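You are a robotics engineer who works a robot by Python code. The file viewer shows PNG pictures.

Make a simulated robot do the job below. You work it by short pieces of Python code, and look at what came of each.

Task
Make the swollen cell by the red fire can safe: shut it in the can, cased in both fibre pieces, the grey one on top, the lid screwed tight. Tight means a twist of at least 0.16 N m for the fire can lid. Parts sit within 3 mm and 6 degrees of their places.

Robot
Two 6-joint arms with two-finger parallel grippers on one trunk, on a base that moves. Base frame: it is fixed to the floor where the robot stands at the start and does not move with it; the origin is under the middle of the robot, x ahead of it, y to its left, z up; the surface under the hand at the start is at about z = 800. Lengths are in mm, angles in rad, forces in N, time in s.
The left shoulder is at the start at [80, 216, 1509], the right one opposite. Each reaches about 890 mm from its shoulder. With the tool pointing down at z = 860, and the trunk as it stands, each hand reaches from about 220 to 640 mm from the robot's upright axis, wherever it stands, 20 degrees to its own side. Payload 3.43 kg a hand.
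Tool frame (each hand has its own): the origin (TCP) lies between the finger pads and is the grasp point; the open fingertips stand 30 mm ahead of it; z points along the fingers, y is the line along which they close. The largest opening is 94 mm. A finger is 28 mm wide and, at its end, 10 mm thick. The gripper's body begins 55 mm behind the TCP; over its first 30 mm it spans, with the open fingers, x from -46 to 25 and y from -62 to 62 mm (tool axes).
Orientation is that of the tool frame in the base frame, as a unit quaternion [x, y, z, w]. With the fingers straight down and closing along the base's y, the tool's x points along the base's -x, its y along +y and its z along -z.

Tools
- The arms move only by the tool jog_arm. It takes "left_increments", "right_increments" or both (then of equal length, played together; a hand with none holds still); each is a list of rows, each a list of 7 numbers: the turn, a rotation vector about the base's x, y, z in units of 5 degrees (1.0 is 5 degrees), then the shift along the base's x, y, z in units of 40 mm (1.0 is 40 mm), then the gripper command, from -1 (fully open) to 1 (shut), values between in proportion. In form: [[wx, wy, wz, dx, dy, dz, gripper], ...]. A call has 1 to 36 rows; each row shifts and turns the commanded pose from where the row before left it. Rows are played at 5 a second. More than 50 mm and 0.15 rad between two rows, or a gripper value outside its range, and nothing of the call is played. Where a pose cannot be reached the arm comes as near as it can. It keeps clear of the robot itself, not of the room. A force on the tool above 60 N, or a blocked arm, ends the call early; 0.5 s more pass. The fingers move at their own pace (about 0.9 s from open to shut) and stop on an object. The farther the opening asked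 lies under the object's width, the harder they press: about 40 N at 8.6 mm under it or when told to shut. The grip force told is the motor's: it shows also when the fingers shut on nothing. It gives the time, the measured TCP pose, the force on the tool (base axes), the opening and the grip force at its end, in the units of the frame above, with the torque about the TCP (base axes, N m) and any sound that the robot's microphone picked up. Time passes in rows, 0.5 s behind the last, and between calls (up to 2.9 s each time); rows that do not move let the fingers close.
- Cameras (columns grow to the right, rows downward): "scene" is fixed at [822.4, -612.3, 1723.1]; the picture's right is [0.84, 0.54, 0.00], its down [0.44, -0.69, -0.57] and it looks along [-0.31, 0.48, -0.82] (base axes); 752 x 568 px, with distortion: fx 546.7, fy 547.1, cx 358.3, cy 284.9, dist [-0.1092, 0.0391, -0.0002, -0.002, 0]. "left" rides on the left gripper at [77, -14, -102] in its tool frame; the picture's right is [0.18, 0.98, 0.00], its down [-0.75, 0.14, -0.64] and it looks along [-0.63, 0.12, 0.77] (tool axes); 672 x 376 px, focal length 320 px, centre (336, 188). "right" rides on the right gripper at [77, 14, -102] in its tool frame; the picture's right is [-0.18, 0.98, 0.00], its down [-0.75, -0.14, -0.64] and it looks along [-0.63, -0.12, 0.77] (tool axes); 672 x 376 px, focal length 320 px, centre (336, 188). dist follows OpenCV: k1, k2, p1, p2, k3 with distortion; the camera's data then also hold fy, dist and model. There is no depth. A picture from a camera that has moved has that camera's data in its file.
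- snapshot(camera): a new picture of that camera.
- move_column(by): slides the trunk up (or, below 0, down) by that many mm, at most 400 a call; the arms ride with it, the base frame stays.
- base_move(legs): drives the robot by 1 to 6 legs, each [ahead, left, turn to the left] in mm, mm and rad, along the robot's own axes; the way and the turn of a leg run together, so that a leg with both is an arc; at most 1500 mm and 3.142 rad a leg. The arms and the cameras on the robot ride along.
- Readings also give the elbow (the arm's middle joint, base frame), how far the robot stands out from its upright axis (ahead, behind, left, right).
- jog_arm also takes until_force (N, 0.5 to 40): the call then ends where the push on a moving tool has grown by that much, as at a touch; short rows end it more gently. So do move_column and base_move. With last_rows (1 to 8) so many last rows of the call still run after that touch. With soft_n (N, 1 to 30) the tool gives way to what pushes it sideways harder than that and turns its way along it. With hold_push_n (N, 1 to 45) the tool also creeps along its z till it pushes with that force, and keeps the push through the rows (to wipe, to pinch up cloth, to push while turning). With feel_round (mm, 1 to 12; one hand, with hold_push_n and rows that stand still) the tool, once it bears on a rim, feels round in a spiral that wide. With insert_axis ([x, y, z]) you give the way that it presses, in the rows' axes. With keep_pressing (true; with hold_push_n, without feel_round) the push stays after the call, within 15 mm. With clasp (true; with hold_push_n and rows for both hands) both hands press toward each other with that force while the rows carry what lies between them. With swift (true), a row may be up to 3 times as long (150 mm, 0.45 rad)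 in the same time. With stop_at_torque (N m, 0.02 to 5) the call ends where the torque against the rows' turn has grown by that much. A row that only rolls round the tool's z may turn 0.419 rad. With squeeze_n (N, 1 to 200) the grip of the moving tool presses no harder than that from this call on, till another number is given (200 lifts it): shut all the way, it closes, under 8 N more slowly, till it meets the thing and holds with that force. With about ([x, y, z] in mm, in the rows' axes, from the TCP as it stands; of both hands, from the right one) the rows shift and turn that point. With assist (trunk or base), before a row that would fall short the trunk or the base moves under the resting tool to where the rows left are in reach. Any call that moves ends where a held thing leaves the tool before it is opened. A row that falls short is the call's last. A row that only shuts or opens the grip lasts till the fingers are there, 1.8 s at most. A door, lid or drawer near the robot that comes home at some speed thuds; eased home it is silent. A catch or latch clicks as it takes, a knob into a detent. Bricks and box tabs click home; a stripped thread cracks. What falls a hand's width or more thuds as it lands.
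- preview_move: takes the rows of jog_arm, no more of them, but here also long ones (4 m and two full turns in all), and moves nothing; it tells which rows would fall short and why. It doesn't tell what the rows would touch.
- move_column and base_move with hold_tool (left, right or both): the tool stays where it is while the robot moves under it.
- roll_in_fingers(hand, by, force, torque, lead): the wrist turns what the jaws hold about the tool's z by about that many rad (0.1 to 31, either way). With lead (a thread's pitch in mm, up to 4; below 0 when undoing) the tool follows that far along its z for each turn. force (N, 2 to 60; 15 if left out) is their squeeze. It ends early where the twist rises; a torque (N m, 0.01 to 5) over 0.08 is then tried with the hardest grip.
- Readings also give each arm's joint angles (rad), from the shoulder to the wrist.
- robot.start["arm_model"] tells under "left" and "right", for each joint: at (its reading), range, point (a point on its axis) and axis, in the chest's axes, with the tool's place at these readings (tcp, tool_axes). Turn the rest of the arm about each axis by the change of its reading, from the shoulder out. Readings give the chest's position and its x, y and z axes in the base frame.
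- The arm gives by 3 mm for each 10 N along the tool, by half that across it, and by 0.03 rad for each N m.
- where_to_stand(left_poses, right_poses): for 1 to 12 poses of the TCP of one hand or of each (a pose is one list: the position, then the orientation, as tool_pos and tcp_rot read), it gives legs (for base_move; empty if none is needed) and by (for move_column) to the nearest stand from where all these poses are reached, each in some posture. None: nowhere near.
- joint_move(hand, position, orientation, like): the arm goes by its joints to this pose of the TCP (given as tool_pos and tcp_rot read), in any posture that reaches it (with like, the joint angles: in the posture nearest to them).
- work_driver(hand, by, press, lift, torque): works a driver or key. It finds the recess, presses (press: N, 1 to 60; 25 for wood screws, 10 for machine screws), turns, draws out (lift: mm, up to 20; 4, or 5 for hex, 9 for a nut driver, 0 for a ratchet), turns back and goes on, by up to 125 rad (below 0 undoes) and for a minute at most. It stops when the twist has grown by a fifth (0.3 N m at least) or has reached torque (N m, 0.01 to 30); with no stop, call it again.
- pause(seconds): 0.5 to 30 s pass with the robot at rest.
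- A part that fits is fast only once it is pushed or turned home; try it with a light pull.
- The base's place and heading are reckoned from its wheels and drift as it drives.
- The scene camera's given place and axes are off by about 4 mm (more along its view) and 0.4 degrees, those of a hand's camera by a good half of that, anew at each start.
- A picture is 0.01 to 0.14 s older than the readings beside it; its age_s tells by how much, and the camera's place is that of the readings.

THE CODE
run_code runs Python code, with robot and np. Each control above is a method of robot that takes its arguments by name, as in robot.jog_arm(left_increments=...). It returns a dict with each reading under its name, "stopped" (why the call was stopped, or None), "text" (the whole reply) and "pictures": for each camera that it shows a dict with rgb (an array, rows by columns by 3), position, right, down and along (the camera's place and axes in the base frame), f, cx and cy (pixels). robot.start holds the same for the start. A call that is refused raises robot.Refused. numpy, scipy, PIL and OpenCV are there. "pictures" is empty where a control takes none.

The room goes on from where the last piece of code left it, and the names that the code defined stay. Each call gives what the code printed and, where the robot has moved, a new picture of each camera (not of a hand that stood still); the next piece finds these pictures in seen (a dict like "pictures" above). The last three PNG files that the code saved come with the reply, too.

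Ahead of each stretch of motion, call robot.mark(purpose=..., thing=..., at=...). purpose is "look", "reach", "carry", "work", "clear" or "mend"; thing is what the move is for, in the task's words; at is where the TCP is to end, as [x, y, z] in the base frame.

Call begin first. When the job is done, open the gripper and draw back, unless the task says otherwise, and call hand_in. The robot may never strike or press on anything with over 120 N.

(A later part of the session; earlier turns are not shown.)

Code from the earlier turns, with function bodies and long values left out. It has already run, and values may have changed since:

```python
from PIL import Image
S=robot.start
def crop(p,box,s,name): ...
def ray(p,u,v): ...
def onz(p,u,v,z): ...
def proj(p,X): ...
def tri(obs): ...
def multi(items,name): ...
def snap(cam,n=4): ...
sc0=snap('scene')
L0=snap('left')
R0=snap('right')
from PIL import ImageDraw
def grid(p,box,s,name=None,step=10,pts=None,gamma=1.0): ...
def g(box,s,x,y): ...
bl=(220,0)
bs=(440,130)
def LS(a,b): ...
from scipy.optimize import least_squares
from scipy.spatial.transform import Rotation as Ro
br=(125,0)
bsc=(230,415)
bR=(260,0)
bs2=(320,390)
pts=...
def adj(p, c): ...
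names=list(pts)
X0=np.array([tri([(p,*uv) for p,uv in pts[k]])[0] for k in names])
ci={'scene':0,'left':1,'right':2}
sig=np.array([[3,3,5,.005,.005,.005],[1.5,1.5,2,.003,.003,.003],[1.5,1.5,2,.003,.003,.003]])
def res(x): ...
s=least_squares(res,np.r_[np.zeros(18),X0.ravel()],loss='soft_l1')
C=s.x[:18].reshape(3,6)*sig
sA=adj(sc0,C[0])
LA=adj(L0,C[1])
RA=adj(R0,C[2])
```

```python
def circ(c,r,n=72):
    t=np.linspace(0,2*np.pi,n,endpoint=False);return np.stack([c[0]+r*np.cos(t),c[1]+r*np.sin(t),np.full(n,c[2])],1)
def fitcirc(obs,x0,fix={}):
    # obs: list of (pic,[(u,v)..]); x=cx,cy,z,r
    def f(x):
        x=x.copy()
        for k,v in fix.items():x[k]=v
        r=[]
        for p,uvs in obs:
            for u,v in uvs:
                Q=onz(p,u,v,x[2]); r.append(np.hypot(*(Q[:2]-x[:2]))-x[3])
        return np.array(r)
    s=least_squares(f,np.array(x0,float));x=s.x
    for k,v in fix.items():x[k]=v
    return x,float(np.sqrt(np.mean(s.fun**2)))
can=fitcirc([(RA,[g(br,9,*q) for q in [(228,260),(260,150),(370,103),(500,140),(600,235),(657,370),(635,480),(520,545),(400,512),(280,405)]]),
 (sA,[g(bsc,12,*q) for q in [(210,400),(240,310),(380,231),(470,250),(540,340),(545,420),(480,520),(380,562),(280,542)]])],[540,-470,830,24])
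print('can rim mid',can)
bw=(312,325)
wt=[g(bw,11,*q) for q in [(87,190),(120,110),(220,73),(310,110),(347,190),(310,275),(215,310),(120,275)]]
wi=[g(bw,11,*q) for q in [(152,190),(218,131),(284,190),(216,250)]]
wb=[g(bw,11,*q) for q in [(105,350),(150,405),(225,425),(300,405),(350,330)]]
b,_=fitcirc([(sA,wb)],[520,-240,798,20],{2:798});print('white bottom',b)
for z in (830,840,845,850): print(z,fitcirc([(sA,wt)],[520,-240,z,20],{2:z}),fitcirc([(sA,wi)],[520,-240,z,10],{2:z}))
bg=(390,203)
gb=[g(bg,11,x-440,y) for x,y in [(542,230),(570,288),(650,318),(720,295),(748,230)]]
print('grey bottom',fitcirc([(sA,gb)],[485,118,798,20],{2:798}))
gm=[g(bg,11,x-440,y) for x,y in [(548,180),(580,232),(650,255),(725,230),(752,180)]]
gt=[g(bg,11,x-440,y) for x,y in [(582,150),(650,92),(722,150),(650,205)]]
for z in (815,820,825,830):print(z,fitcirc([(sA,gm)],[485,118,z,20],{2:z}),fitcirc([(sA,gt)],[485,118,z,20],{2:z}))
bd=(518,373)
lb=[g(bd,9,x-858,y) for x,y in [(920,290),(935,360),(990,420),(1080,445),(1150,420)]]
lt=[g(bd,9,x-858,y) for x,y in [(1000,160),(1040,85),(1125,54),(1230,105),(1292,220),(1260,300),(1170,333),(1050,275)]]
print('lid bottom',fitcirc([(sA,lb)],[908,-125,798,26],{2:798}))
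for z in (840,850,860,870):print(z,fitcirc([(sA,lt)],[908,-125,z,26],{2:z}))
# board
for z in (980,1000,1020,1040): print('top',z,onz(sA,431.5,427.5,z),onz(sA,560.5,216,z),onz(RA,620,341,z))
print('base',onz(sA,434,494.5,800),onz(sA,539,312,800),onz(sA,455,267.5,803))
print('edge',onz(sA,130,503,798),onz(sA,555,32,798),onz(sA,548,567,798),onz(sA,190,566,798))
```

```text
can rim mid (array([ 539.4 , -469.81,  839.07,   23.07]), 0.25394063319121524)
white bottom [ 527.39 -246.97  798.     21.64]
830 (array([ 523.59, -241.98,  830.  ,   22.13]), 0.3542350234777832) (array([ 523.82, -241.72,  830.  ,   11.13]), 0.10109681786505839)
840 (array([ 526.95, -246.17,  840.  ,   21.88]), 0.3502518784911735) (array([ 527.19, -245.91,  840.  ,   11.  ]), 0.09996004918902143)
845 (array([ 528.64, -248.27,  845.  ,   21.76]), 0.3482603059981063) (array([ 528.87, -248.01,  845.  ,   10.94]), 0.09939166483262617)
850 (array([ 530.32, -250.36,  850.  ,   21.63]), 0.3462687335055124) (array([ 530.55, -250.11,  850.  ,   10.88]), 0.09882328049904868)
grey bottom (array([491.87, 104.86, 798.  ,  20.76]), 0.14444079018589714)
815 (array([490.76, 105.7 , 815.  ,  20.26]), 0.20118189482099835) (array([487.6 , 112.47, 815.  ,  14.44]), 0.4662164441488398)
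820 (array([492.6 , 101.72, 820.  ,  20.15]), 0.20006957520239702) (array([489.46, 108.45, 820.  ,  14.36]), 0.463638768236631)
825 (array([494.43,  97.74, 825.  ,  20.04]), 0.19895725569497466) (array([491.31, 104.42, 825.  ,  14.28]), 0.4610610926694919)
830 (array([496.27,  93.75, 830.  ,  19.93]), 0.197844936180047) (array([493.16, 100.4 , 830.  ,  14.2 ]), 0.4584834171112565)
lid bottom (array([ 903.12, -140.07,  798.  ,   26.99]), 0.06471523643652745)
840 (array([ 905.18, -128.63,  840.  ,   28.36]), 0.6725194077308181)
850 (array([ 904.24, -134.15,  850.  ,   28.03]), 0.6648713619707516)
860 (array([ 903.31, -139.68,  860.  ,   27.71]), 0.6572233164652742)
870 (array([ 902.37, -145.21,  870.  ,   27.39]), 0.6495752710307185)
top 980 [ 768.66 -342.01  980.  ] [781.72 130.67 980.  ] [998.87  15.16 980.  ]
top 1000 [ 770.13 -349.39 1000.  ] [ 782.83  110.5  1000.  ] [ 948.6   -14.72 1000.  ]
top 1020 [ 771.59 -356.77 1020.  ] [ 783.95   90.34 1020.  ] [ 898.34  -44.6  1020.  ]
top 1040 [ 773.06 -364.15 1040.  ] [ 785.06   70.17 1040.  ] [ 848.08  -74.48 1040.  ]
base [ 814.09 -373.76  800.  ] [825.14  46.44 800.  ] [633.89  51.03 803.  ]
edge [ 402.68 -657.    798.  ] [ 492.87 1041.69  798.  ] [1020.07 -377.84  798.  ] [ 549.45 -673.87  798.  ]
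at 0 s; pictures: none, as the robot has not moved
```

```python
grid(sc0,(20,0,380,420),2.6,'a.png',20,gamma=0.7)
for z in (150,200,250,300,350):
    print(z,[onz(sA,u,v,z)[:2] for u,v in [(249,350),(169,280),(240,234),(215,272)]])
dn=[0,1,0,0]
print(robot.where_to_stand(right_poses=[[903,-140,845]+dn]))
print(robot.where_to_stand(left_poses=[[903,-140,845]+dn]))
print(robot.where_to_stand(right_poses=[[903,-140,870]+dn,[903,-140,1180]+dn,[539,-470,880]+dn]))
print(robot.where_to_stand(right_poses=[[527,-247,860]+dn,[539,-470,870]+dn]))
for n,q in dict(a=(465,105),b=(475,152),c=(610,66),d=(617,105),e=(497,97),f=(503,143)).items(): print(n,onz(LA,*g(bl,3.6,*q),807))
```

```text
150 [array([  88.37, -124.53]), array([-325.24,  -63.  ]), array([-244.71,  234.29]), array([-208.96,   51.71])]
200 [array([ 111.77, -140.15]), array([-288.66,  -80.58]), array([-210.7 ,  207.24]), array([-176.09,   30.48])]
250 [array([ 135.17, -155.77]), array([-252.08,  -98.16]), array([-176.68,  180.19]), array([-143.22,    9.24])]
300 [array([ 158.57, -171.39]), array([-215.5 , -115.74]), array([-142.67,  153.14]), array([-110.34,  -11.99])]
350 [array([ 181.98, -187.01]), array([-178.92, -133.32]), array([-108.66,  126.08]), array([-77.47, -33.22])]
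{'stopped': None, 'text': 'legs: [[300.0, 75.0, 0.0], [0.0, 0.0, 0.262]]\nby: -200.0', 'legs': [[300.0, 75.0, 0.0], [0.0, 0.0, 0.262]], 'by': -200.0, 'pictures': {}}
{'stopped': None, 'text': 'legs: [[225.0, -75.0, 0.0], [0.0, 0.0, -1.047]]\nby: -200.0', 'legs': [[225.0, -75.0, 0.0], [0.0, 0.0, -1.047]], 'by': -200.0, 'pictures': {}}
{'stopped': None, 'text': 'legs: None\nby: None', 'legs': None, 'by': None, 'pictures': {}}
{'stopped': None, 'text': 'legs: [[75.0, -75.0, 0.0]]\nby: -100.0', 'legs': [[75.0, -75.0, 0.0]], 'by': -100.0, 'pictures': {}}
a [633.13 191.84 807.  ]
b [646.78 198.24 807.  ]
c [613.06 235.37 807.  ]
d [623.78 241.   807.  ]
e [628.81 201.64 807.  ]
f [642.24 206.86 807.  ]
at 0 s; pictures: scene, a.png
```

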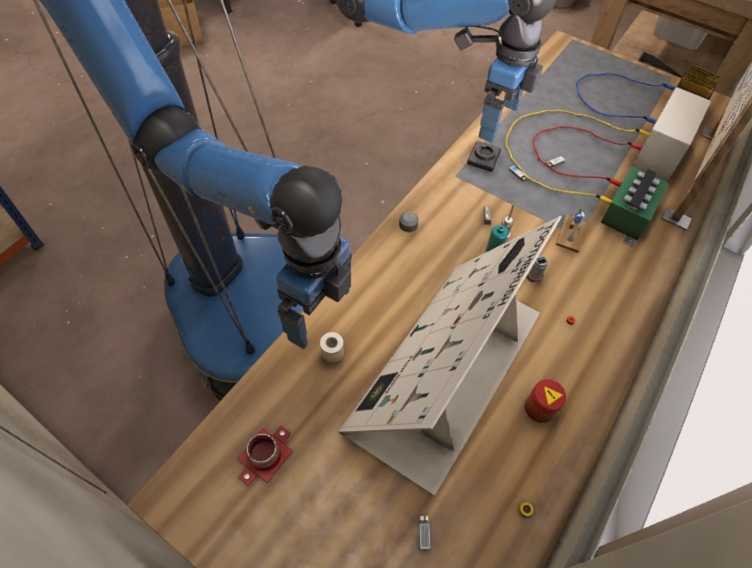

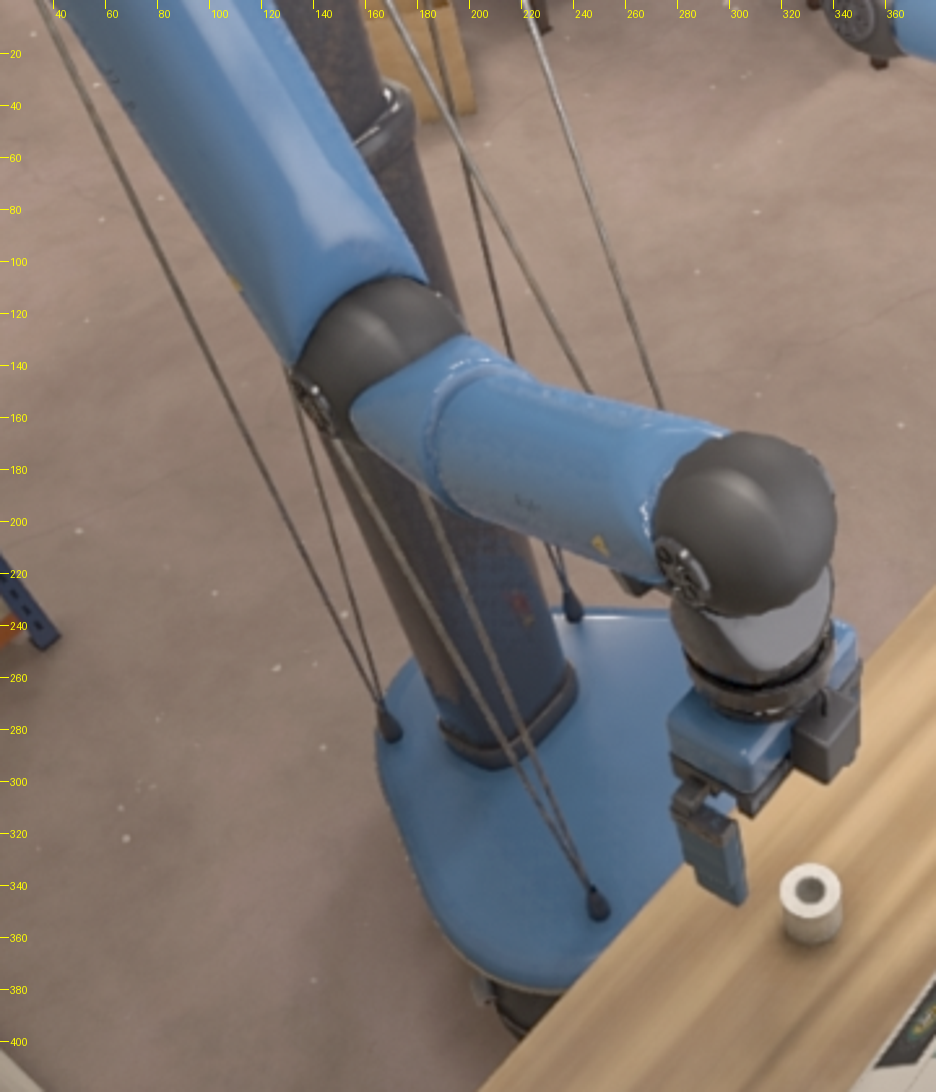

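```python
AM=S['arm_model']
def fk(hand,q,full=False):
    m=AM[hand];T=np.eye(4);pts_=[]
    for i in range(7):
        a=np.array(m['axis'][i],float);p=np.array(m['point'][i],float)
        pts_.append(T[:3,:3]@p+T[:3,3])
        if np.linalg.norm(a)<.5: continue
        R=Ro.from_rotvec(a/np.linalg.norm(a)*(q[i]-m['at'][i])).as_matrix()
        D=np.eye(4);D[:3,:3]=R;D[:3,3]=p-R@p;T=T@D
    tcp=T[:3,:3]@np.array(m['tcp'])+T[:3,3];Rt=T[:3,:3]@np.array(m['tool_axes']).T
    return (tcp,Rt,np.array(pts_)) if full else (tcp,Rt)
def Rz(a): return Ro.from_rotvec([0,0,a]).as_matrix()
idx=[0,1,3,4,5,6]
def ik(hand,pos,R,stand,q0):
    bx,by,h,zc=stand;B=Rz(h);o=np.array([bx,by,zc])
    pc=B.T@(np.array(pos)-o);Rc=B.T@R
    rg=np.array(AM[hand]['range'])[idx]
    def f(x):
        q=np.zeros(7);q[idx]=x;t,Rt=fk(hand,q)
        return np.r_[t-pc,200*Ro.from_matrix(Rt@Rc.T).as_rotvec()]
    s=least_squares(f,np.clip(np.array(q0)[idx],rg[:,0]+1e-3,rg[:,1]-1e-3),bounds=(rg[:,0],rg[:,1]),xtol=1e-6,ftol=1e-6)
    q=np.zeros(7);q[idx]=s.x
    return q,float(np.linalg.norm(s.fun)),fk(hand,q,True)[2]@B.T+o
D2R=np.pi/180
RD=np.diag([-1.,1,-1])
def Rdown(yaw=0,tilt=0): # yaw from the start pose; tilt>0 swings the fingers toward the camera side
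    return Rz(yaw*D2R)@RD@Ro.from_rotvec([0,tilt*D2R,0]).as_matrix()
def pose(p,R): return [float(v) for v in p]+[float(v) for v in Ro.from_matrix(R).as_quat()]
for x in (950,1000,1050,1100,1200):
    print(x,robot.where_to_stand(right_poses=[pose([x,-140,870],RD)])['text'].replace('\n',' '))
allp=[pose([527,-247,862],RD),pose([539,-470,870],RD),pose([492,105,835],RD),pose([636,203,829],Rdown(117,5)),pose([903,-140,870],RD)]
print(robot.where_to_stand(right_poses=allp)['text'])
print(robot.where_to_stand(right_poses=allp[:4])['text'])
print(Rdown(117,90))
```

```text
950 legs: [[300.0, 75.0, 0.0], [0.0, 0.0, 0.262]] by: -200.0
1000 legs: [[300.0, 75.0, 0.0], [0.0, 0.0, 0.262]] by: -200.0
1050 legs: [[300.0, 75.0, 0.0], [0.0, 0.0, 0.262]] by: -300.0
1100 legs: None by: None
1200 legs: None by: None
legs: [[225.0, 150.0, 0.0], [0.0, 0.0, 0.524]]
by: -100.0
legs: [[225.0, 150.0, 0.0]]
by: -100.0
[[ 0.   -0.89  0.45]
 [-0.   -0.45 -0.89]
 [ 1.    0.   -0.  ]]
at 0 s; pictures: scene
```

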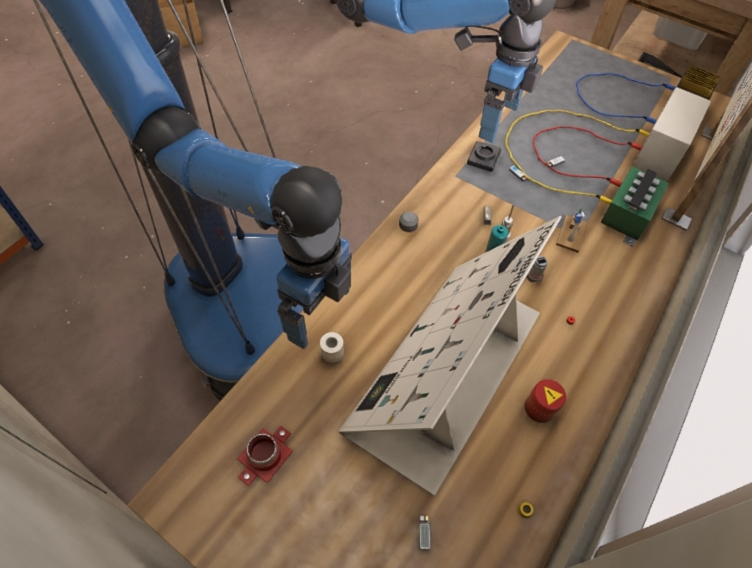

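```python
fl=[(RA,[g(br,9,*q) for q in [(375,130),(366,200),(392,290),(470,395),(560,435),(630,443)]]),(sA,[g(bsc,12,*q) for q in [(258,480),(280,395),(340,337),(420,319),(520,347)]])]
print('floor',fitcirc(fl,[539,-470,810,22]),fitcirc(fl,[539,-470,810,22],{0:539.4,1:-469.8,3:22}))
np.set_printoptions(precision=2,suppress=True,linewidth=170)
def segd(a,b,c,d):
    t=np.linspace(0,1,60)[:,None];A=a+(b-a)*t;e=d-c
    s=np.clip((A-c)@e/(e@e),0,1)[:,None];return np.linalg.norm(A-c-s*e,axis=1).min()
BT=(np.array([774,-372,1063.]),np.array([786,47,1063.]))
q0=S['right_joint angles']
for st in [(235,120,25*D2R,1509),(235,120,25*D2R,1480),(245,110,25*D2R,1509),(270,70,20*D2R,1509)]:
    print(st)
    for n,p,R in [('hover',[527,-247,930],RD),('cup',[527,-247,862],RD),('can',[539,-470,868],RD),('cell',[636,203,829],Rdown(117,5)),('grey',[492,105,835],Rdown(45)),('lid',[903,-140,870],Rdown(0)),('lidup',[903,-140,920],Rdown(0)),('lidside',[880,-300,920],Rdown(0))]:
        q,e,J=ik('right',p,R,st,q0);print('  ',n,q,round(e,1),'elbow',J[3],'clr',round(segd(J[4],J[5],*BT)),round(segd(J[3],J[4],*BT)))
    for yaw in (80,100,117,140,160,180):
      for s7 in (-2.5,2.5):
        q,e,J=ik('right',[539,-470,880],Rdown(yaw,90),st,[1.5,0,0,1,0,0,s7]); 
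        if e<1: print('   ins',yaw,q,round(e,1),J[3],J[5])
```

```text
floor (array([ 539.18, -469.6 ,  805.01,   22.03]), 0.29833538685202976) (array([ 539.4 , -469.8 ,  804.98,   22.  ]), 0.36733202258656605)
(235, 120, 0.4363323129985824, 1509)
   hover [ 1.45 -0.31  0.    1.94 -0.   -1.63 -1.01] 0.0 elbow [ 357.45   23.41 1153.18] clr 261 375
   cup [ 1.45 -0.28  0.    1.71 -0.   -1.42 -1.01] 0.0 elbow [ 363.15   14.33 1151.03] clr 250 371
   can [ 1.69  0.32  0.    1.04 -0.   -1.36 -1.25] 0.0 elbow [ 444.57 -182.63 1176.48] clr 254 309
   cell [-0.41  0.03  0.    1.29 -0.08 -1.35 -1.17] 0.0 elbow [ 430.74   -4.9  1148.29] clr 233 298
   grey [-0.57 -0.44  0.    1.72  0.   -1.28  0.22] 0.0 elbow [ 333.68 -142.88 1165.29] clr 301 404
   lid [ 0.63  0.6   0.    0.58 -0.   -1.18 -0.19] 0.0 elbow [ 629.13  -86.72 1231.07] clr 59 121
   lidup [ 0.63  0.5   0.    0.92 -0.   -1.42 -0.19] 0.0 elbow [ 600.11  -81.06 1208.55] clr 80 129
   lidside [ 0.93  0.65  0.    0.65 -0.   -1.3  -0.49] 0.0 elbow [ 618.57 -159.88 1244.26] clr 90 145
   ins 100 [1.57 0.14 0.   0.51 0.32 0.95 2.95] 0.0 [ 435.15 -121.16 1155.62] [ 503.41 -268.11  879.99]
   ins 117 [ 1.82  0.14  0.    0.5  -0.35  0.95 -2.94] 0.0 [ 415.12 -128.69 1155.86] [ 445.94 -287.34  879.99]
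(235, 120, 0.4363323129985824, 1480)
   hover [ 1.45 -0.32  0.    2.04 -0.   -1.72 -1.01] 0.0 elbow [ 357.27   23.69 1124.25] clr 261 371
   cup [ 1.45 -0.3   0.    1.81 -0.   -1.51 -1.01] 0.0 elbow [ 359.82   19.63 1123.24] clr 250 370
   can [ 1.69  0.29  0.    1.18 -0.   -1.46 -1.25] 0.0 elbow [ 441.65 -173.75 1143.47] clr 254 307
   cell [-0.41  0.01  0.    1.41 -0.08 -1.45 -1.18] 0.0 elbow [ 424.16  -12.38 1118.07] clr 234 299
   grey [-0.57 -0.47  0.    1.83  0.   -1.37  0.22] 0.0 elbow [ 328.51 -150.96 1139.79] clr 301 405
   lid [ 0.63  0.53  0.    0.81 -0.   -1.33 -0.19] 0.0 elbow [ 608.59  -82.71 1185.65] clr 41 105
   lidup [ 0.63  0.47  0.    1.06 -0.   -1.53 -0.19] 0.0 elbow [ 593.02  -79.68 1174.74] clr 67 115
   lidside [ 0.93  0.61  0.    0.83 -0.   -1.44 -0.49] 0.0 elbow [ 606.81 -153.57 1203.27] clr 76 126
   ins 80 [1.35 0.12 0.   0.69 1.01 1.06 2.48] 0.0 [ 448.56 -106.29 1125.25] [ 574.6  -268.11  879.98]
   ins 100 [ 1.57 -0.    0.    0.85  0.38  0.76  2.86] 0.0 [ 413.35  -74.19 1117.71] [ 503.41 -268.11  879.99]
   ins 117 [ 1.82 -0.    0.    0.85 -0.41  0.77 -2.84] 0.0 [ 405.22  -77.51 1117.77] [ 445.94 -287.34  879.99]
(245, 110, 0.4363323129985824, 1509)
   hover [ 1.46 -0.35  0.    1.97 -0.   -1.62 -1.02] 0.0 elbow [ 361.31   25.56 1156.38] clr 261 373
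   cup [ 1.46 -0.32  0.    1.73 -0.   -1.41 -1.02] 0.0 elbow [ 367.16   15.94 1153.69] clr 250 368
   can [ 1.7   0.27  0.    1.1  -0.   -1.38 -1.27] 0.0 elbow [ 448.16 -179.35 1170.35] clr 254 305
   cell [-0.45  0.04  0.    1.28 -0.08 -1.35 -1.13] 0.0 elbow [ 440.01  -12.65 1148.46] clr 232 291
   grey [-0.64 -0.43  0.    1.72  0.   -1.29  0.29] 0.0 elbow [ 353.21 -154.83 1164.21] clr 301 390
   lid [ 0.61  0.53  0.    0.7  -0.   -1.23 -0.18] 0.0 elbow [ 620.26  -89.59 1215.43] clr 52 115
   lidup [ 0.61  0.45  0.    1.   -0.   -1.45 -0.18] 0.0 elbow [ 596.93  -85.42 1199.45] clr 76 125
   lidside [ 0.92  0.58  0.    0.78 -0.   -1.36 -0.48] 0.0 elbow [ 611.8  -158.88 1226.74] clr 84 137
   ins 100 [1.59 0.08 0.   0.59 0.3  0.92 2.95] 0.0 [ 435.22 -113.04 1151.15] [ 503.41 -268.11  879.99]
   ins 117 [ 1.85  0.09  0.    0.58 -0.39  0.94 -2.9 ] 0.0 [ 419.33 -121.02 1151.76] [ 445.94 -287.34  879.99]
(270, 70, 0.3490658503988659, 1509)
   hover [ 1.27 -0.49  0.    2.06 -0.   -1.57 -0.92] 0.0 elbow [ 334.04    5.1  1172.58] clr 261 393
   cup [ 1.27 -0.45  0.    1.82 -0.   -1.37 -0.92] 0.0 elbow [ 342.48   -5.92 1167.17] clr 250 387
   can [ 1.6   0.1   0.    1.33 -0.   -1.44 -1.25] 0.0 elbow [ 441.9  -176.   1152.62] clr 254 307
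   cell [-0.65  0.15  0.    1.14 -0.08 -1.34 -1.02] 0.0 elbow [ 467.93  -28.9  1156.51] clr 226 272
   grey [-0.89 -0.31  0.    1.64  0.   -1.33  0.45] 0.0 elbow [ 393.44 -177.34 1153.03] clr 301 360
   lid [ 0.42  0.45  0.    0.84 -0.   -1.29 -0.07] 0.0 elbow [ 609.13 -119.01 1199.1 ] clr 46 111
   lidup [ 0.42  0.39  0.    1.1  -0.   -1.49 -0.07] 0.0 elbow [ 590.44 -117.67 1188.31] clr 72 122
   lidside [ 0.75  0.45  0.    1.01 -0.   -1.46 -0.4 ] 0.0 elbow [ 593.27 -179.07 1198.2 ] clr 74 129
   ins 80 [1.16 0.04 0.   0.65 1.06 1.19 2.56] 0.0 [ 454.71 -143.06 1148.72] [ 574.6  -268.11  879.98]
   ins 100 [ 1.44 -0.09  0.    0.8   0.39  0.9   2.89] 0.0 [ 420.72 -109.48 1144.99] [ 503.41 -268.11  879.99]
   ins 117 [ 1.77 -0.09  0.    0.8  -0.42  0.9  -2.88] 0.0 [ 419.34 -110.44 1144.99] [ 445.94 -287.34  879.99]
at 0 s; pictures: none, as the robot has not moved
```

```python
from scipy.spatial.transform import Slerp
from scipy.interpolate import PchipInterpolator
last=dict(S)
def upd(r):
    global last
    if 'right_tool_pos' in r: last=r
    return r
def cur(): return np.array(last['right_tool_pos'],float),Ro.from_quat(last['right_tcp_rot']).as_matrix()
def G(w): return float(np.clip(1-2*w/94.,-1,1))
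grip=-1.0
def rows_for(wps,step=36,rstep=0.125,g=None,start=None,ease=True,n=None):
    # wps: [(pos,R)], smooth path through them; g: final gripper command (reached on the way)
    p0,R0_=start if start is not None else cur()
    Ps=[p0]+[np.array(w[0],float) for w in wps];Rs=[R0_]+[w[1] for w in wps]
    c=[0]
    for i in range(1,len(Ps)):
        c.append(c[-1]+max(np.linalg.norm(Ps[i]-Ps[i-1])/step,np.linalg.norm(Ro.from_matrix(Rs[i]@Rs[i-1].T).as_rotvec())/rstep,1e-3))
    c=np.array(c);fp=PchipInterpolator(c,np.array(Ps));fr=Slerp(c,Ro.from_matrix(np.array(Rs)))
    N=n or max(1,int(np.ceil(c[-1]))+(2 if ease else 0))
    while True:
        w=np.ones(N)
        if ease and N>=3:
            w[0]=w[-1]=0.35
            if N>=5: w[1]=w[-2]=0.75
        s=np.clip(np.r_[0,np.cumsum(w)]/w.sum()*c[-1],0,c[-1])
        pp=fp(s);rr=fr(s)
        dp=np.diff(pp,axis=0);dr=(rr[1:]*rr[:-1].inv()).as_rotvec()
        if np.linalg.norm(dp,axis=1).max()<48 and np.linalg.norm(dr,axis=1).max()<0.147: break
        N+=1
    gg=grip if g is None else g
    return [[*map(float,dr[i]/(5*D2R)),*map(float,dp[i]/40),float(gg)] for i in range(N)]
def show(r):
    p,R=cur()
    print('stop:',r['stopped'],'| pos',p,'z',np.round(R[:,2],3).tolist(),'x',np.round(R[:,0],3).tolist(),'| F',r.get('right_ft_force'),'T',r.get('right_ft_torque'),'| open',r.get('right_opening'),r.get('right_finger_force'),'| q',r.get('right_joint angles'),'| chest',r.get('chest position'))
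    ex=[l for l in r['text'].split('\n') if not l.startswith(('left_','right_','clock','trunk','robot x','stands','chest'))]
    if ex: print('  ',ex)
def jog(rows,**k):
    global grip
    r=upd(robot.jog_arm(right_increments=rows,**k));grip=rows[-1][6];show(r);return r
def go(wps,step=36,rstep=0.125,g=None,n=None,**k):
    return jog(rows_for(wps,step,rstep,g,n=n),**k)
def prev(wps,**k):
    print(robot.preview_move(right_increments=rows_for(wps,**k))['text'])
def hsnap(n=3):
    p=snap('right',n);p['cam']='right';p['tcp'],p['R']=cur();return p
def ssnap(n=3):
    p=snap('scene',n);p['cam']='scene';p['tcp'],p['R']=cur();return p
R0['tcp'],R0['R']=cur();sc0['tcp'],sc0['R']=cur()
robot.mark(purpose='reach',thing='white fibre piece',at=[527,-247,935])
show(upd(robot.move_column(by=-60)))
R1=hsnap()
prev([([527,-247,935],RD)])
go([([527,-247,935],RD)],g=G(66))
R2=hsnap();sc2=ssnap()
Image.fromarray(R1['rgb']).resize((1344,752),Image.BICUBIC).save('a.png')
Image.fromarray(R2['rgb']).resize((1344,752),Image.BICUBIC).save('b.png')
```

```text
stop: None | pos [ 559.7 -307.2 1021.3] z [0.0, 0.0, -1.0] x [-1.0, 0.0, 0.0] | F [0.2, -0.9, 1.2] T [0.03, -0.01, 0.02] | open 94.2 0.1 | q [0.19, 0.422, 0.0, 1.566, 0.0, -1.988, -0.19] | chest [-0.2, -0.6, 1448.5]
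every row is in reach
stop: None | pos [ 526.5 -247.5  937.1] z [-0.002, 0.0, -1.0] x [-1.0, 0.0, 0.002] | F [0.3, -0.3, -0.5] T [0.01, 0.01, 0.02] | open 65.8 0.0 | q [0.073, 0.26, 0.0, 1.532, 0.0, -1.792, -0.073] | chest [-0.2, -0.5, 1448.5]
   ["right joints allow a turn about the tool's z of: [2.967, -2.793]"]
at 3 s; pictures: scene, right, left, a.png, b.png
```

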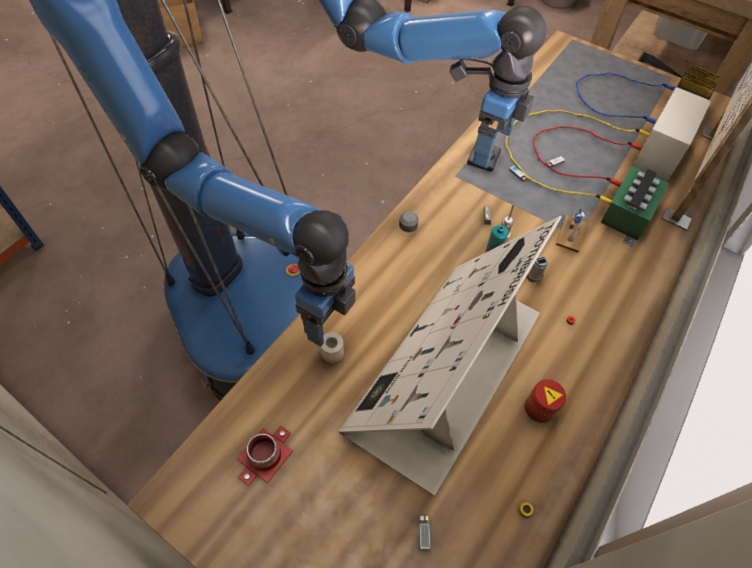

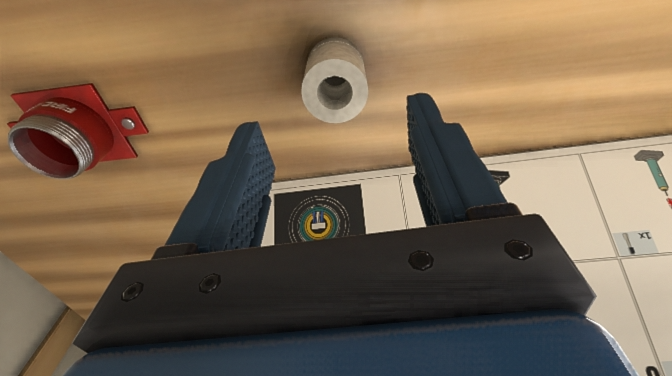

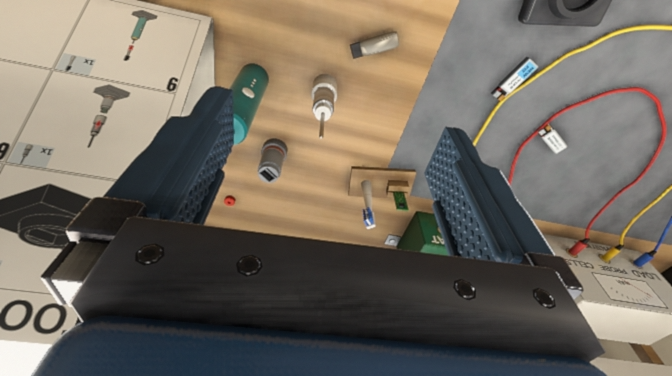

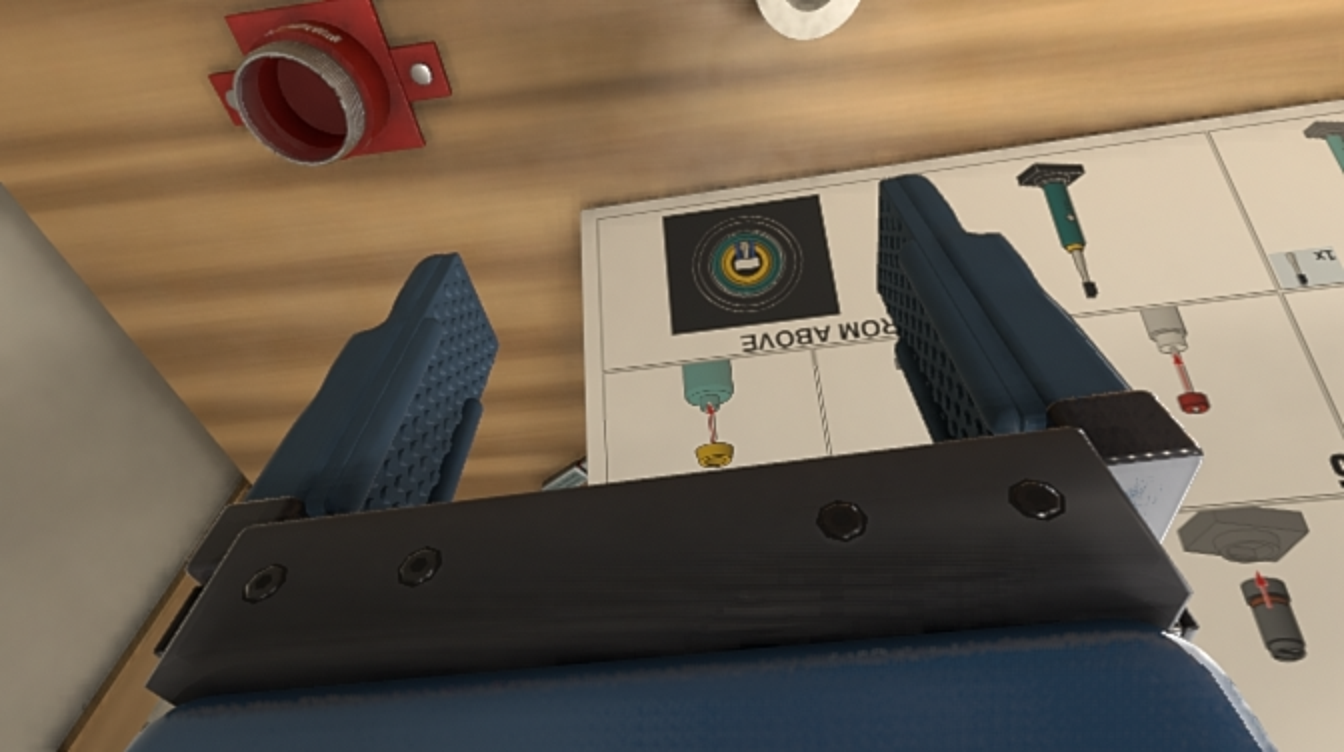

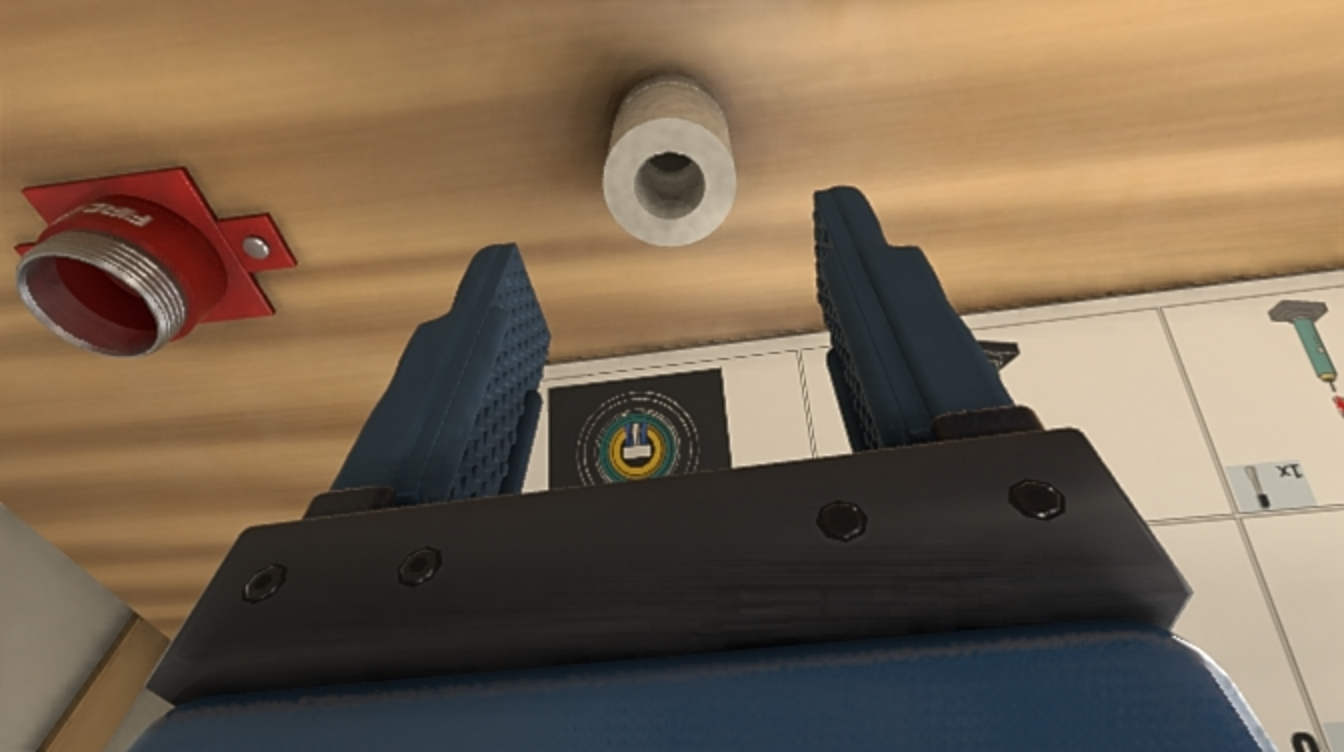

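```python
L1=snap('left',3);L1['cam']='left'
grid(R2,(290,25,380,135),9,'a.png',10,gamma=0.8)
grid(R2,(0,70,160,190),8,'b.png',10)
grid(L1,(335,15,415,70),14,'c.png',10)
```

```text
at 3 s; pictures: a.png, b.png, c.png
```

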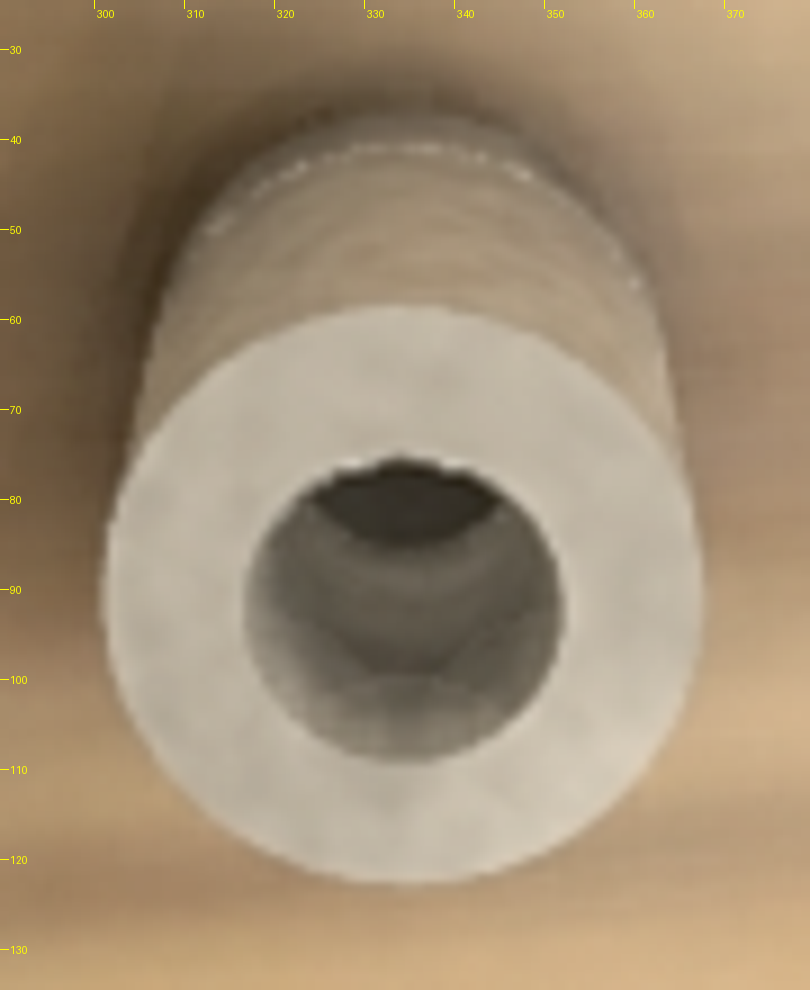

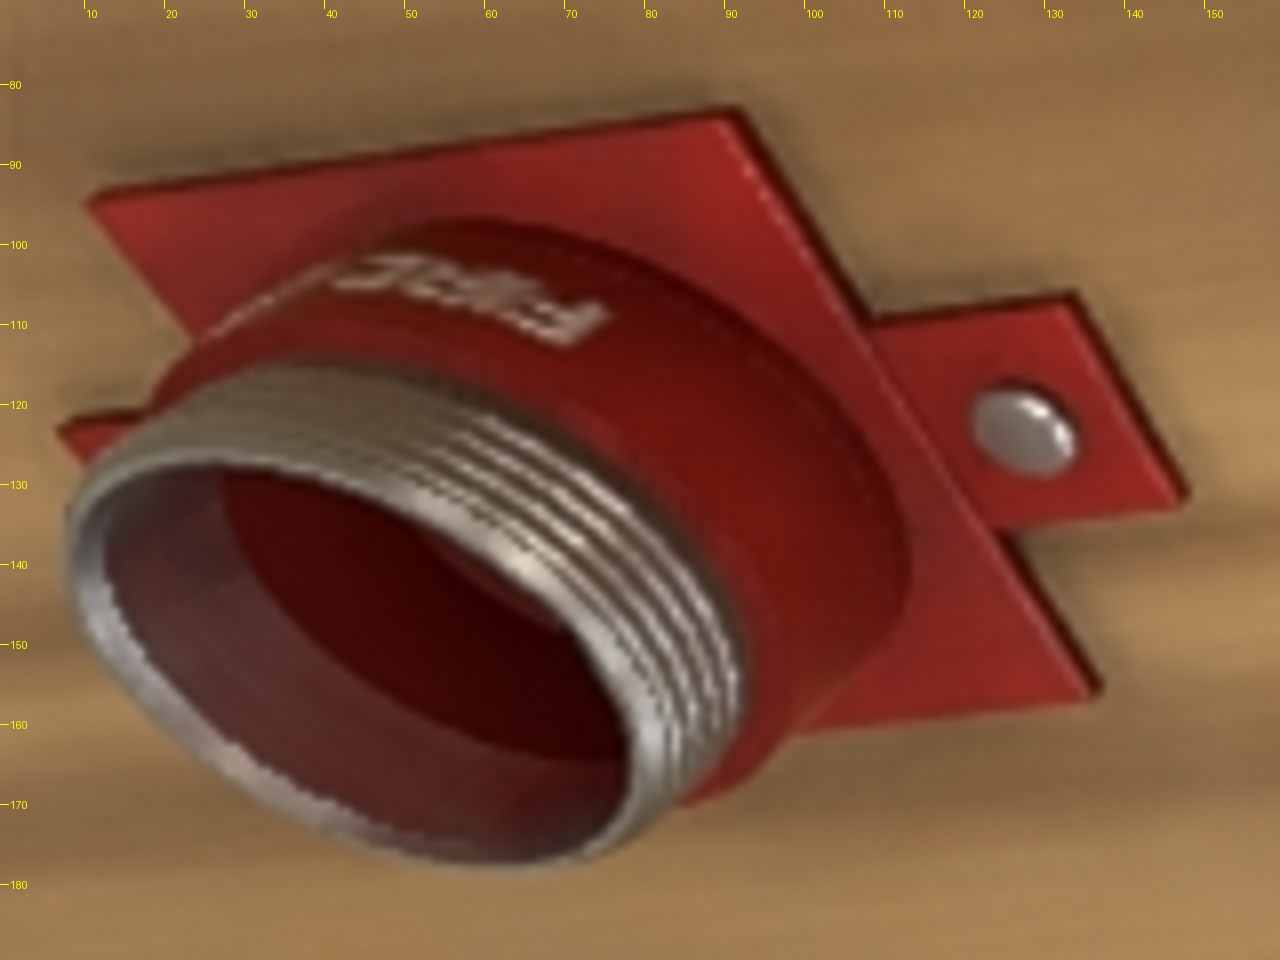

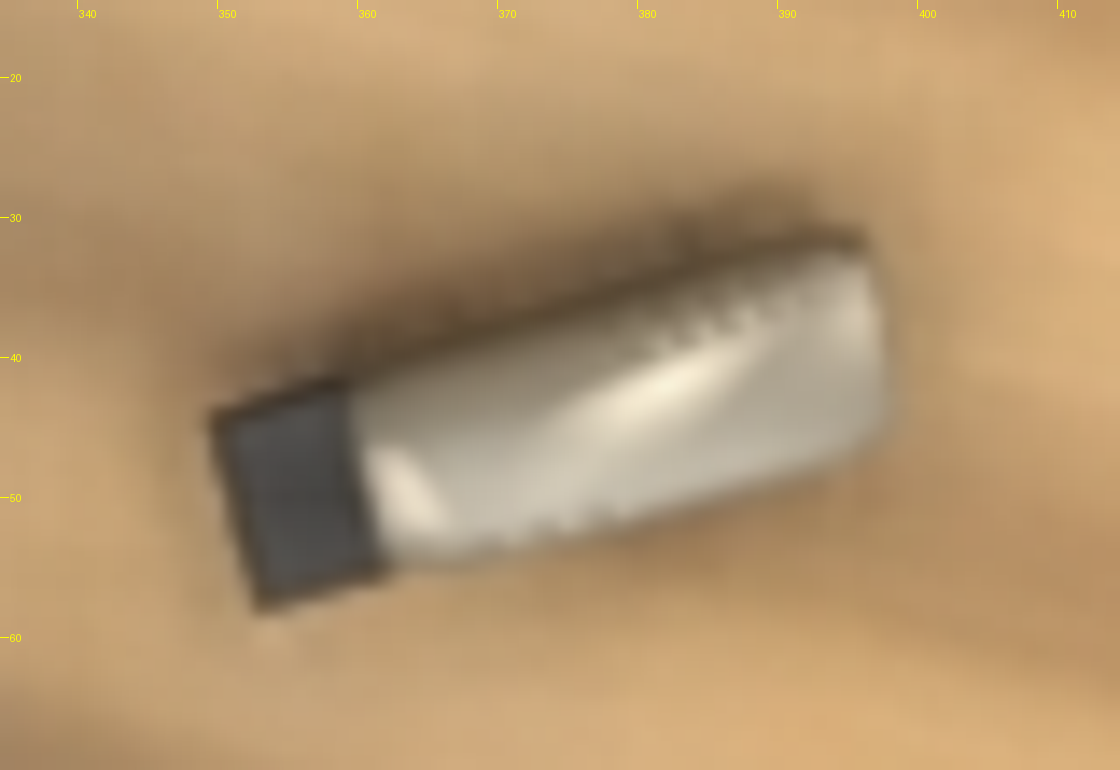

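```python
from scipy.ndimage import map_coordinates, gaussian_filter
def edges(p,c,r,ang=(0,360),w=3.0,n=48,col=None,sign=0,minmag=3):
    t=np.radians(np.linspace(ang[0],ang[1],n,endpoint=False))
    f=lambda rr: proj(p,np.stack([c[0]+rr*np.cos(t),c[1]+rr*np.sin(t),np.full(n,c[2])],1))
    U=f(r);t0=t.copy()
    t=t0+0.01;T=f(r)-U;t=t0
    N=np.stack([T[:,1],-T[:,0]],1);N/=np.linalg.norm(N,axis=1)[:,None]
    N*=np.sign(((f(r+1)-U)*N).sum(1))[:,None]
    im=gaussian_filter(p['rgb'].astype(float),(0.5,0.5,0));s=np.arange(-w,w+.01,0.1);out=[]
    for u,nn in zip(U,N):
        Q=u+s[:,None]*nn
        if Q.min()<1 or Q[:,0].max()>im.shape[1]-2 or Q[:,1].max()>im.shape[0]-2: continue
        pr=np.stack([map_coordinates(im[:,:,k],[Q[:,1],Q[:,0]],order=1) for k in range(3)],1)
        d=gaussian_filter(np.gradient(pr,axis=0)*10,(4,0))
        m=np.linalg.norm(d,axis=1) if col is None else d@np.array(col,float)*sign
        i=np.argmax(m)
        if 2<i<len(s)-3 and m[i]>minmag: out.append(Q[i])
    return np.array(out)
def A(p): return adj(p,C[ci[p['cam']]])
b2=(290,25);b3=(0,70)
cupman=[g(b2,9,*q) for q in [(100,600),(150,432),(270,335),(405,303),(550,345),(660,435),(705,600),(640,775),(520,862),(405,886),(280,855),(160,760)]]
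x,e=fitcirc([(A(R2),cupman),(A(sc0),wt)],[527,-247,841,21]);print('cup',x,e)
cup=x
E={}
E['cupo']=[(R2,edges(A(R2),cup[:3],cup[3],w=2)),(R1,edges(A(R1),cup[:3],cup[3],w=3)),(sc0,edges(A(sc0),cup[:3],cup[3],w=1.5))]
E['cupi']=[(R2,edges(A(R2),cup[:3],11,w=2)),(sc0,edges(A(sc0),cup[:3],11,w=1.5))]
for k,o in E.items(): print(k,[len(e) for p,e in o],fitcirc([(A(p),e) for p,e in o],cup))
cani=[g(b3,8,*q) for q in [(103,555),(130,485),(220,462),(330,482),(440,532),(550,612),(615,700),(628,770),(590,840),(510,862),(400,845),(270,775),(160,675)]]
print('can inner',fitcirc([(A(R2),cani)],[539,-470,839,22],{2:839}))
cn=[539.4,-469.8,839]
grid(R2,(0,70,160,190),8,'a.png',10,pts=[(proj(A(R2),circ(cn,22)),(0,255,0)),(proj(A(R2),circ(cn,24)),(0,255,255))])
grid(R1,(95,0,235,90),9,'b.png',10,pts=[(proj(A(R1),circ(cn,22)),(0,255,0)),(proj(A(R1),circ(cn,24)),(0,255,255))])
Ft=lambda p,w: np.array([p['tcp']+p['R']@np.array([x,y*w/2,30]) for x in (-14,14) for y in (-1,1)])
grid(R2,(220,80,470,230),5,'c.png',10,pts=[(proj(A(R2),Ft(R2,65.8)),(255,0,0)),(proj(R2,Ft(R2,65.8)),(0,255,0)),(E['cupo'][0][1],(0,0,255))])
```

```text
cup [ 529.52 -249.11  847.21   21.3 ] 0.4244039885114236
cupo [48, 16, 48] (array([ 529.67, -249.2 ,  847.3 ,   21.05]), 0.27028770406974817)
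cupi [48, 48] (array([ 529.78, -249.27,  847.15,   10.78]), 0.36831729495838267)
can inner (array([ 540.26, -470.97,  839.  ,   21.53]), 0.6879546589774984)
at 3 s; pictures: a.png, b.png, c.png
```

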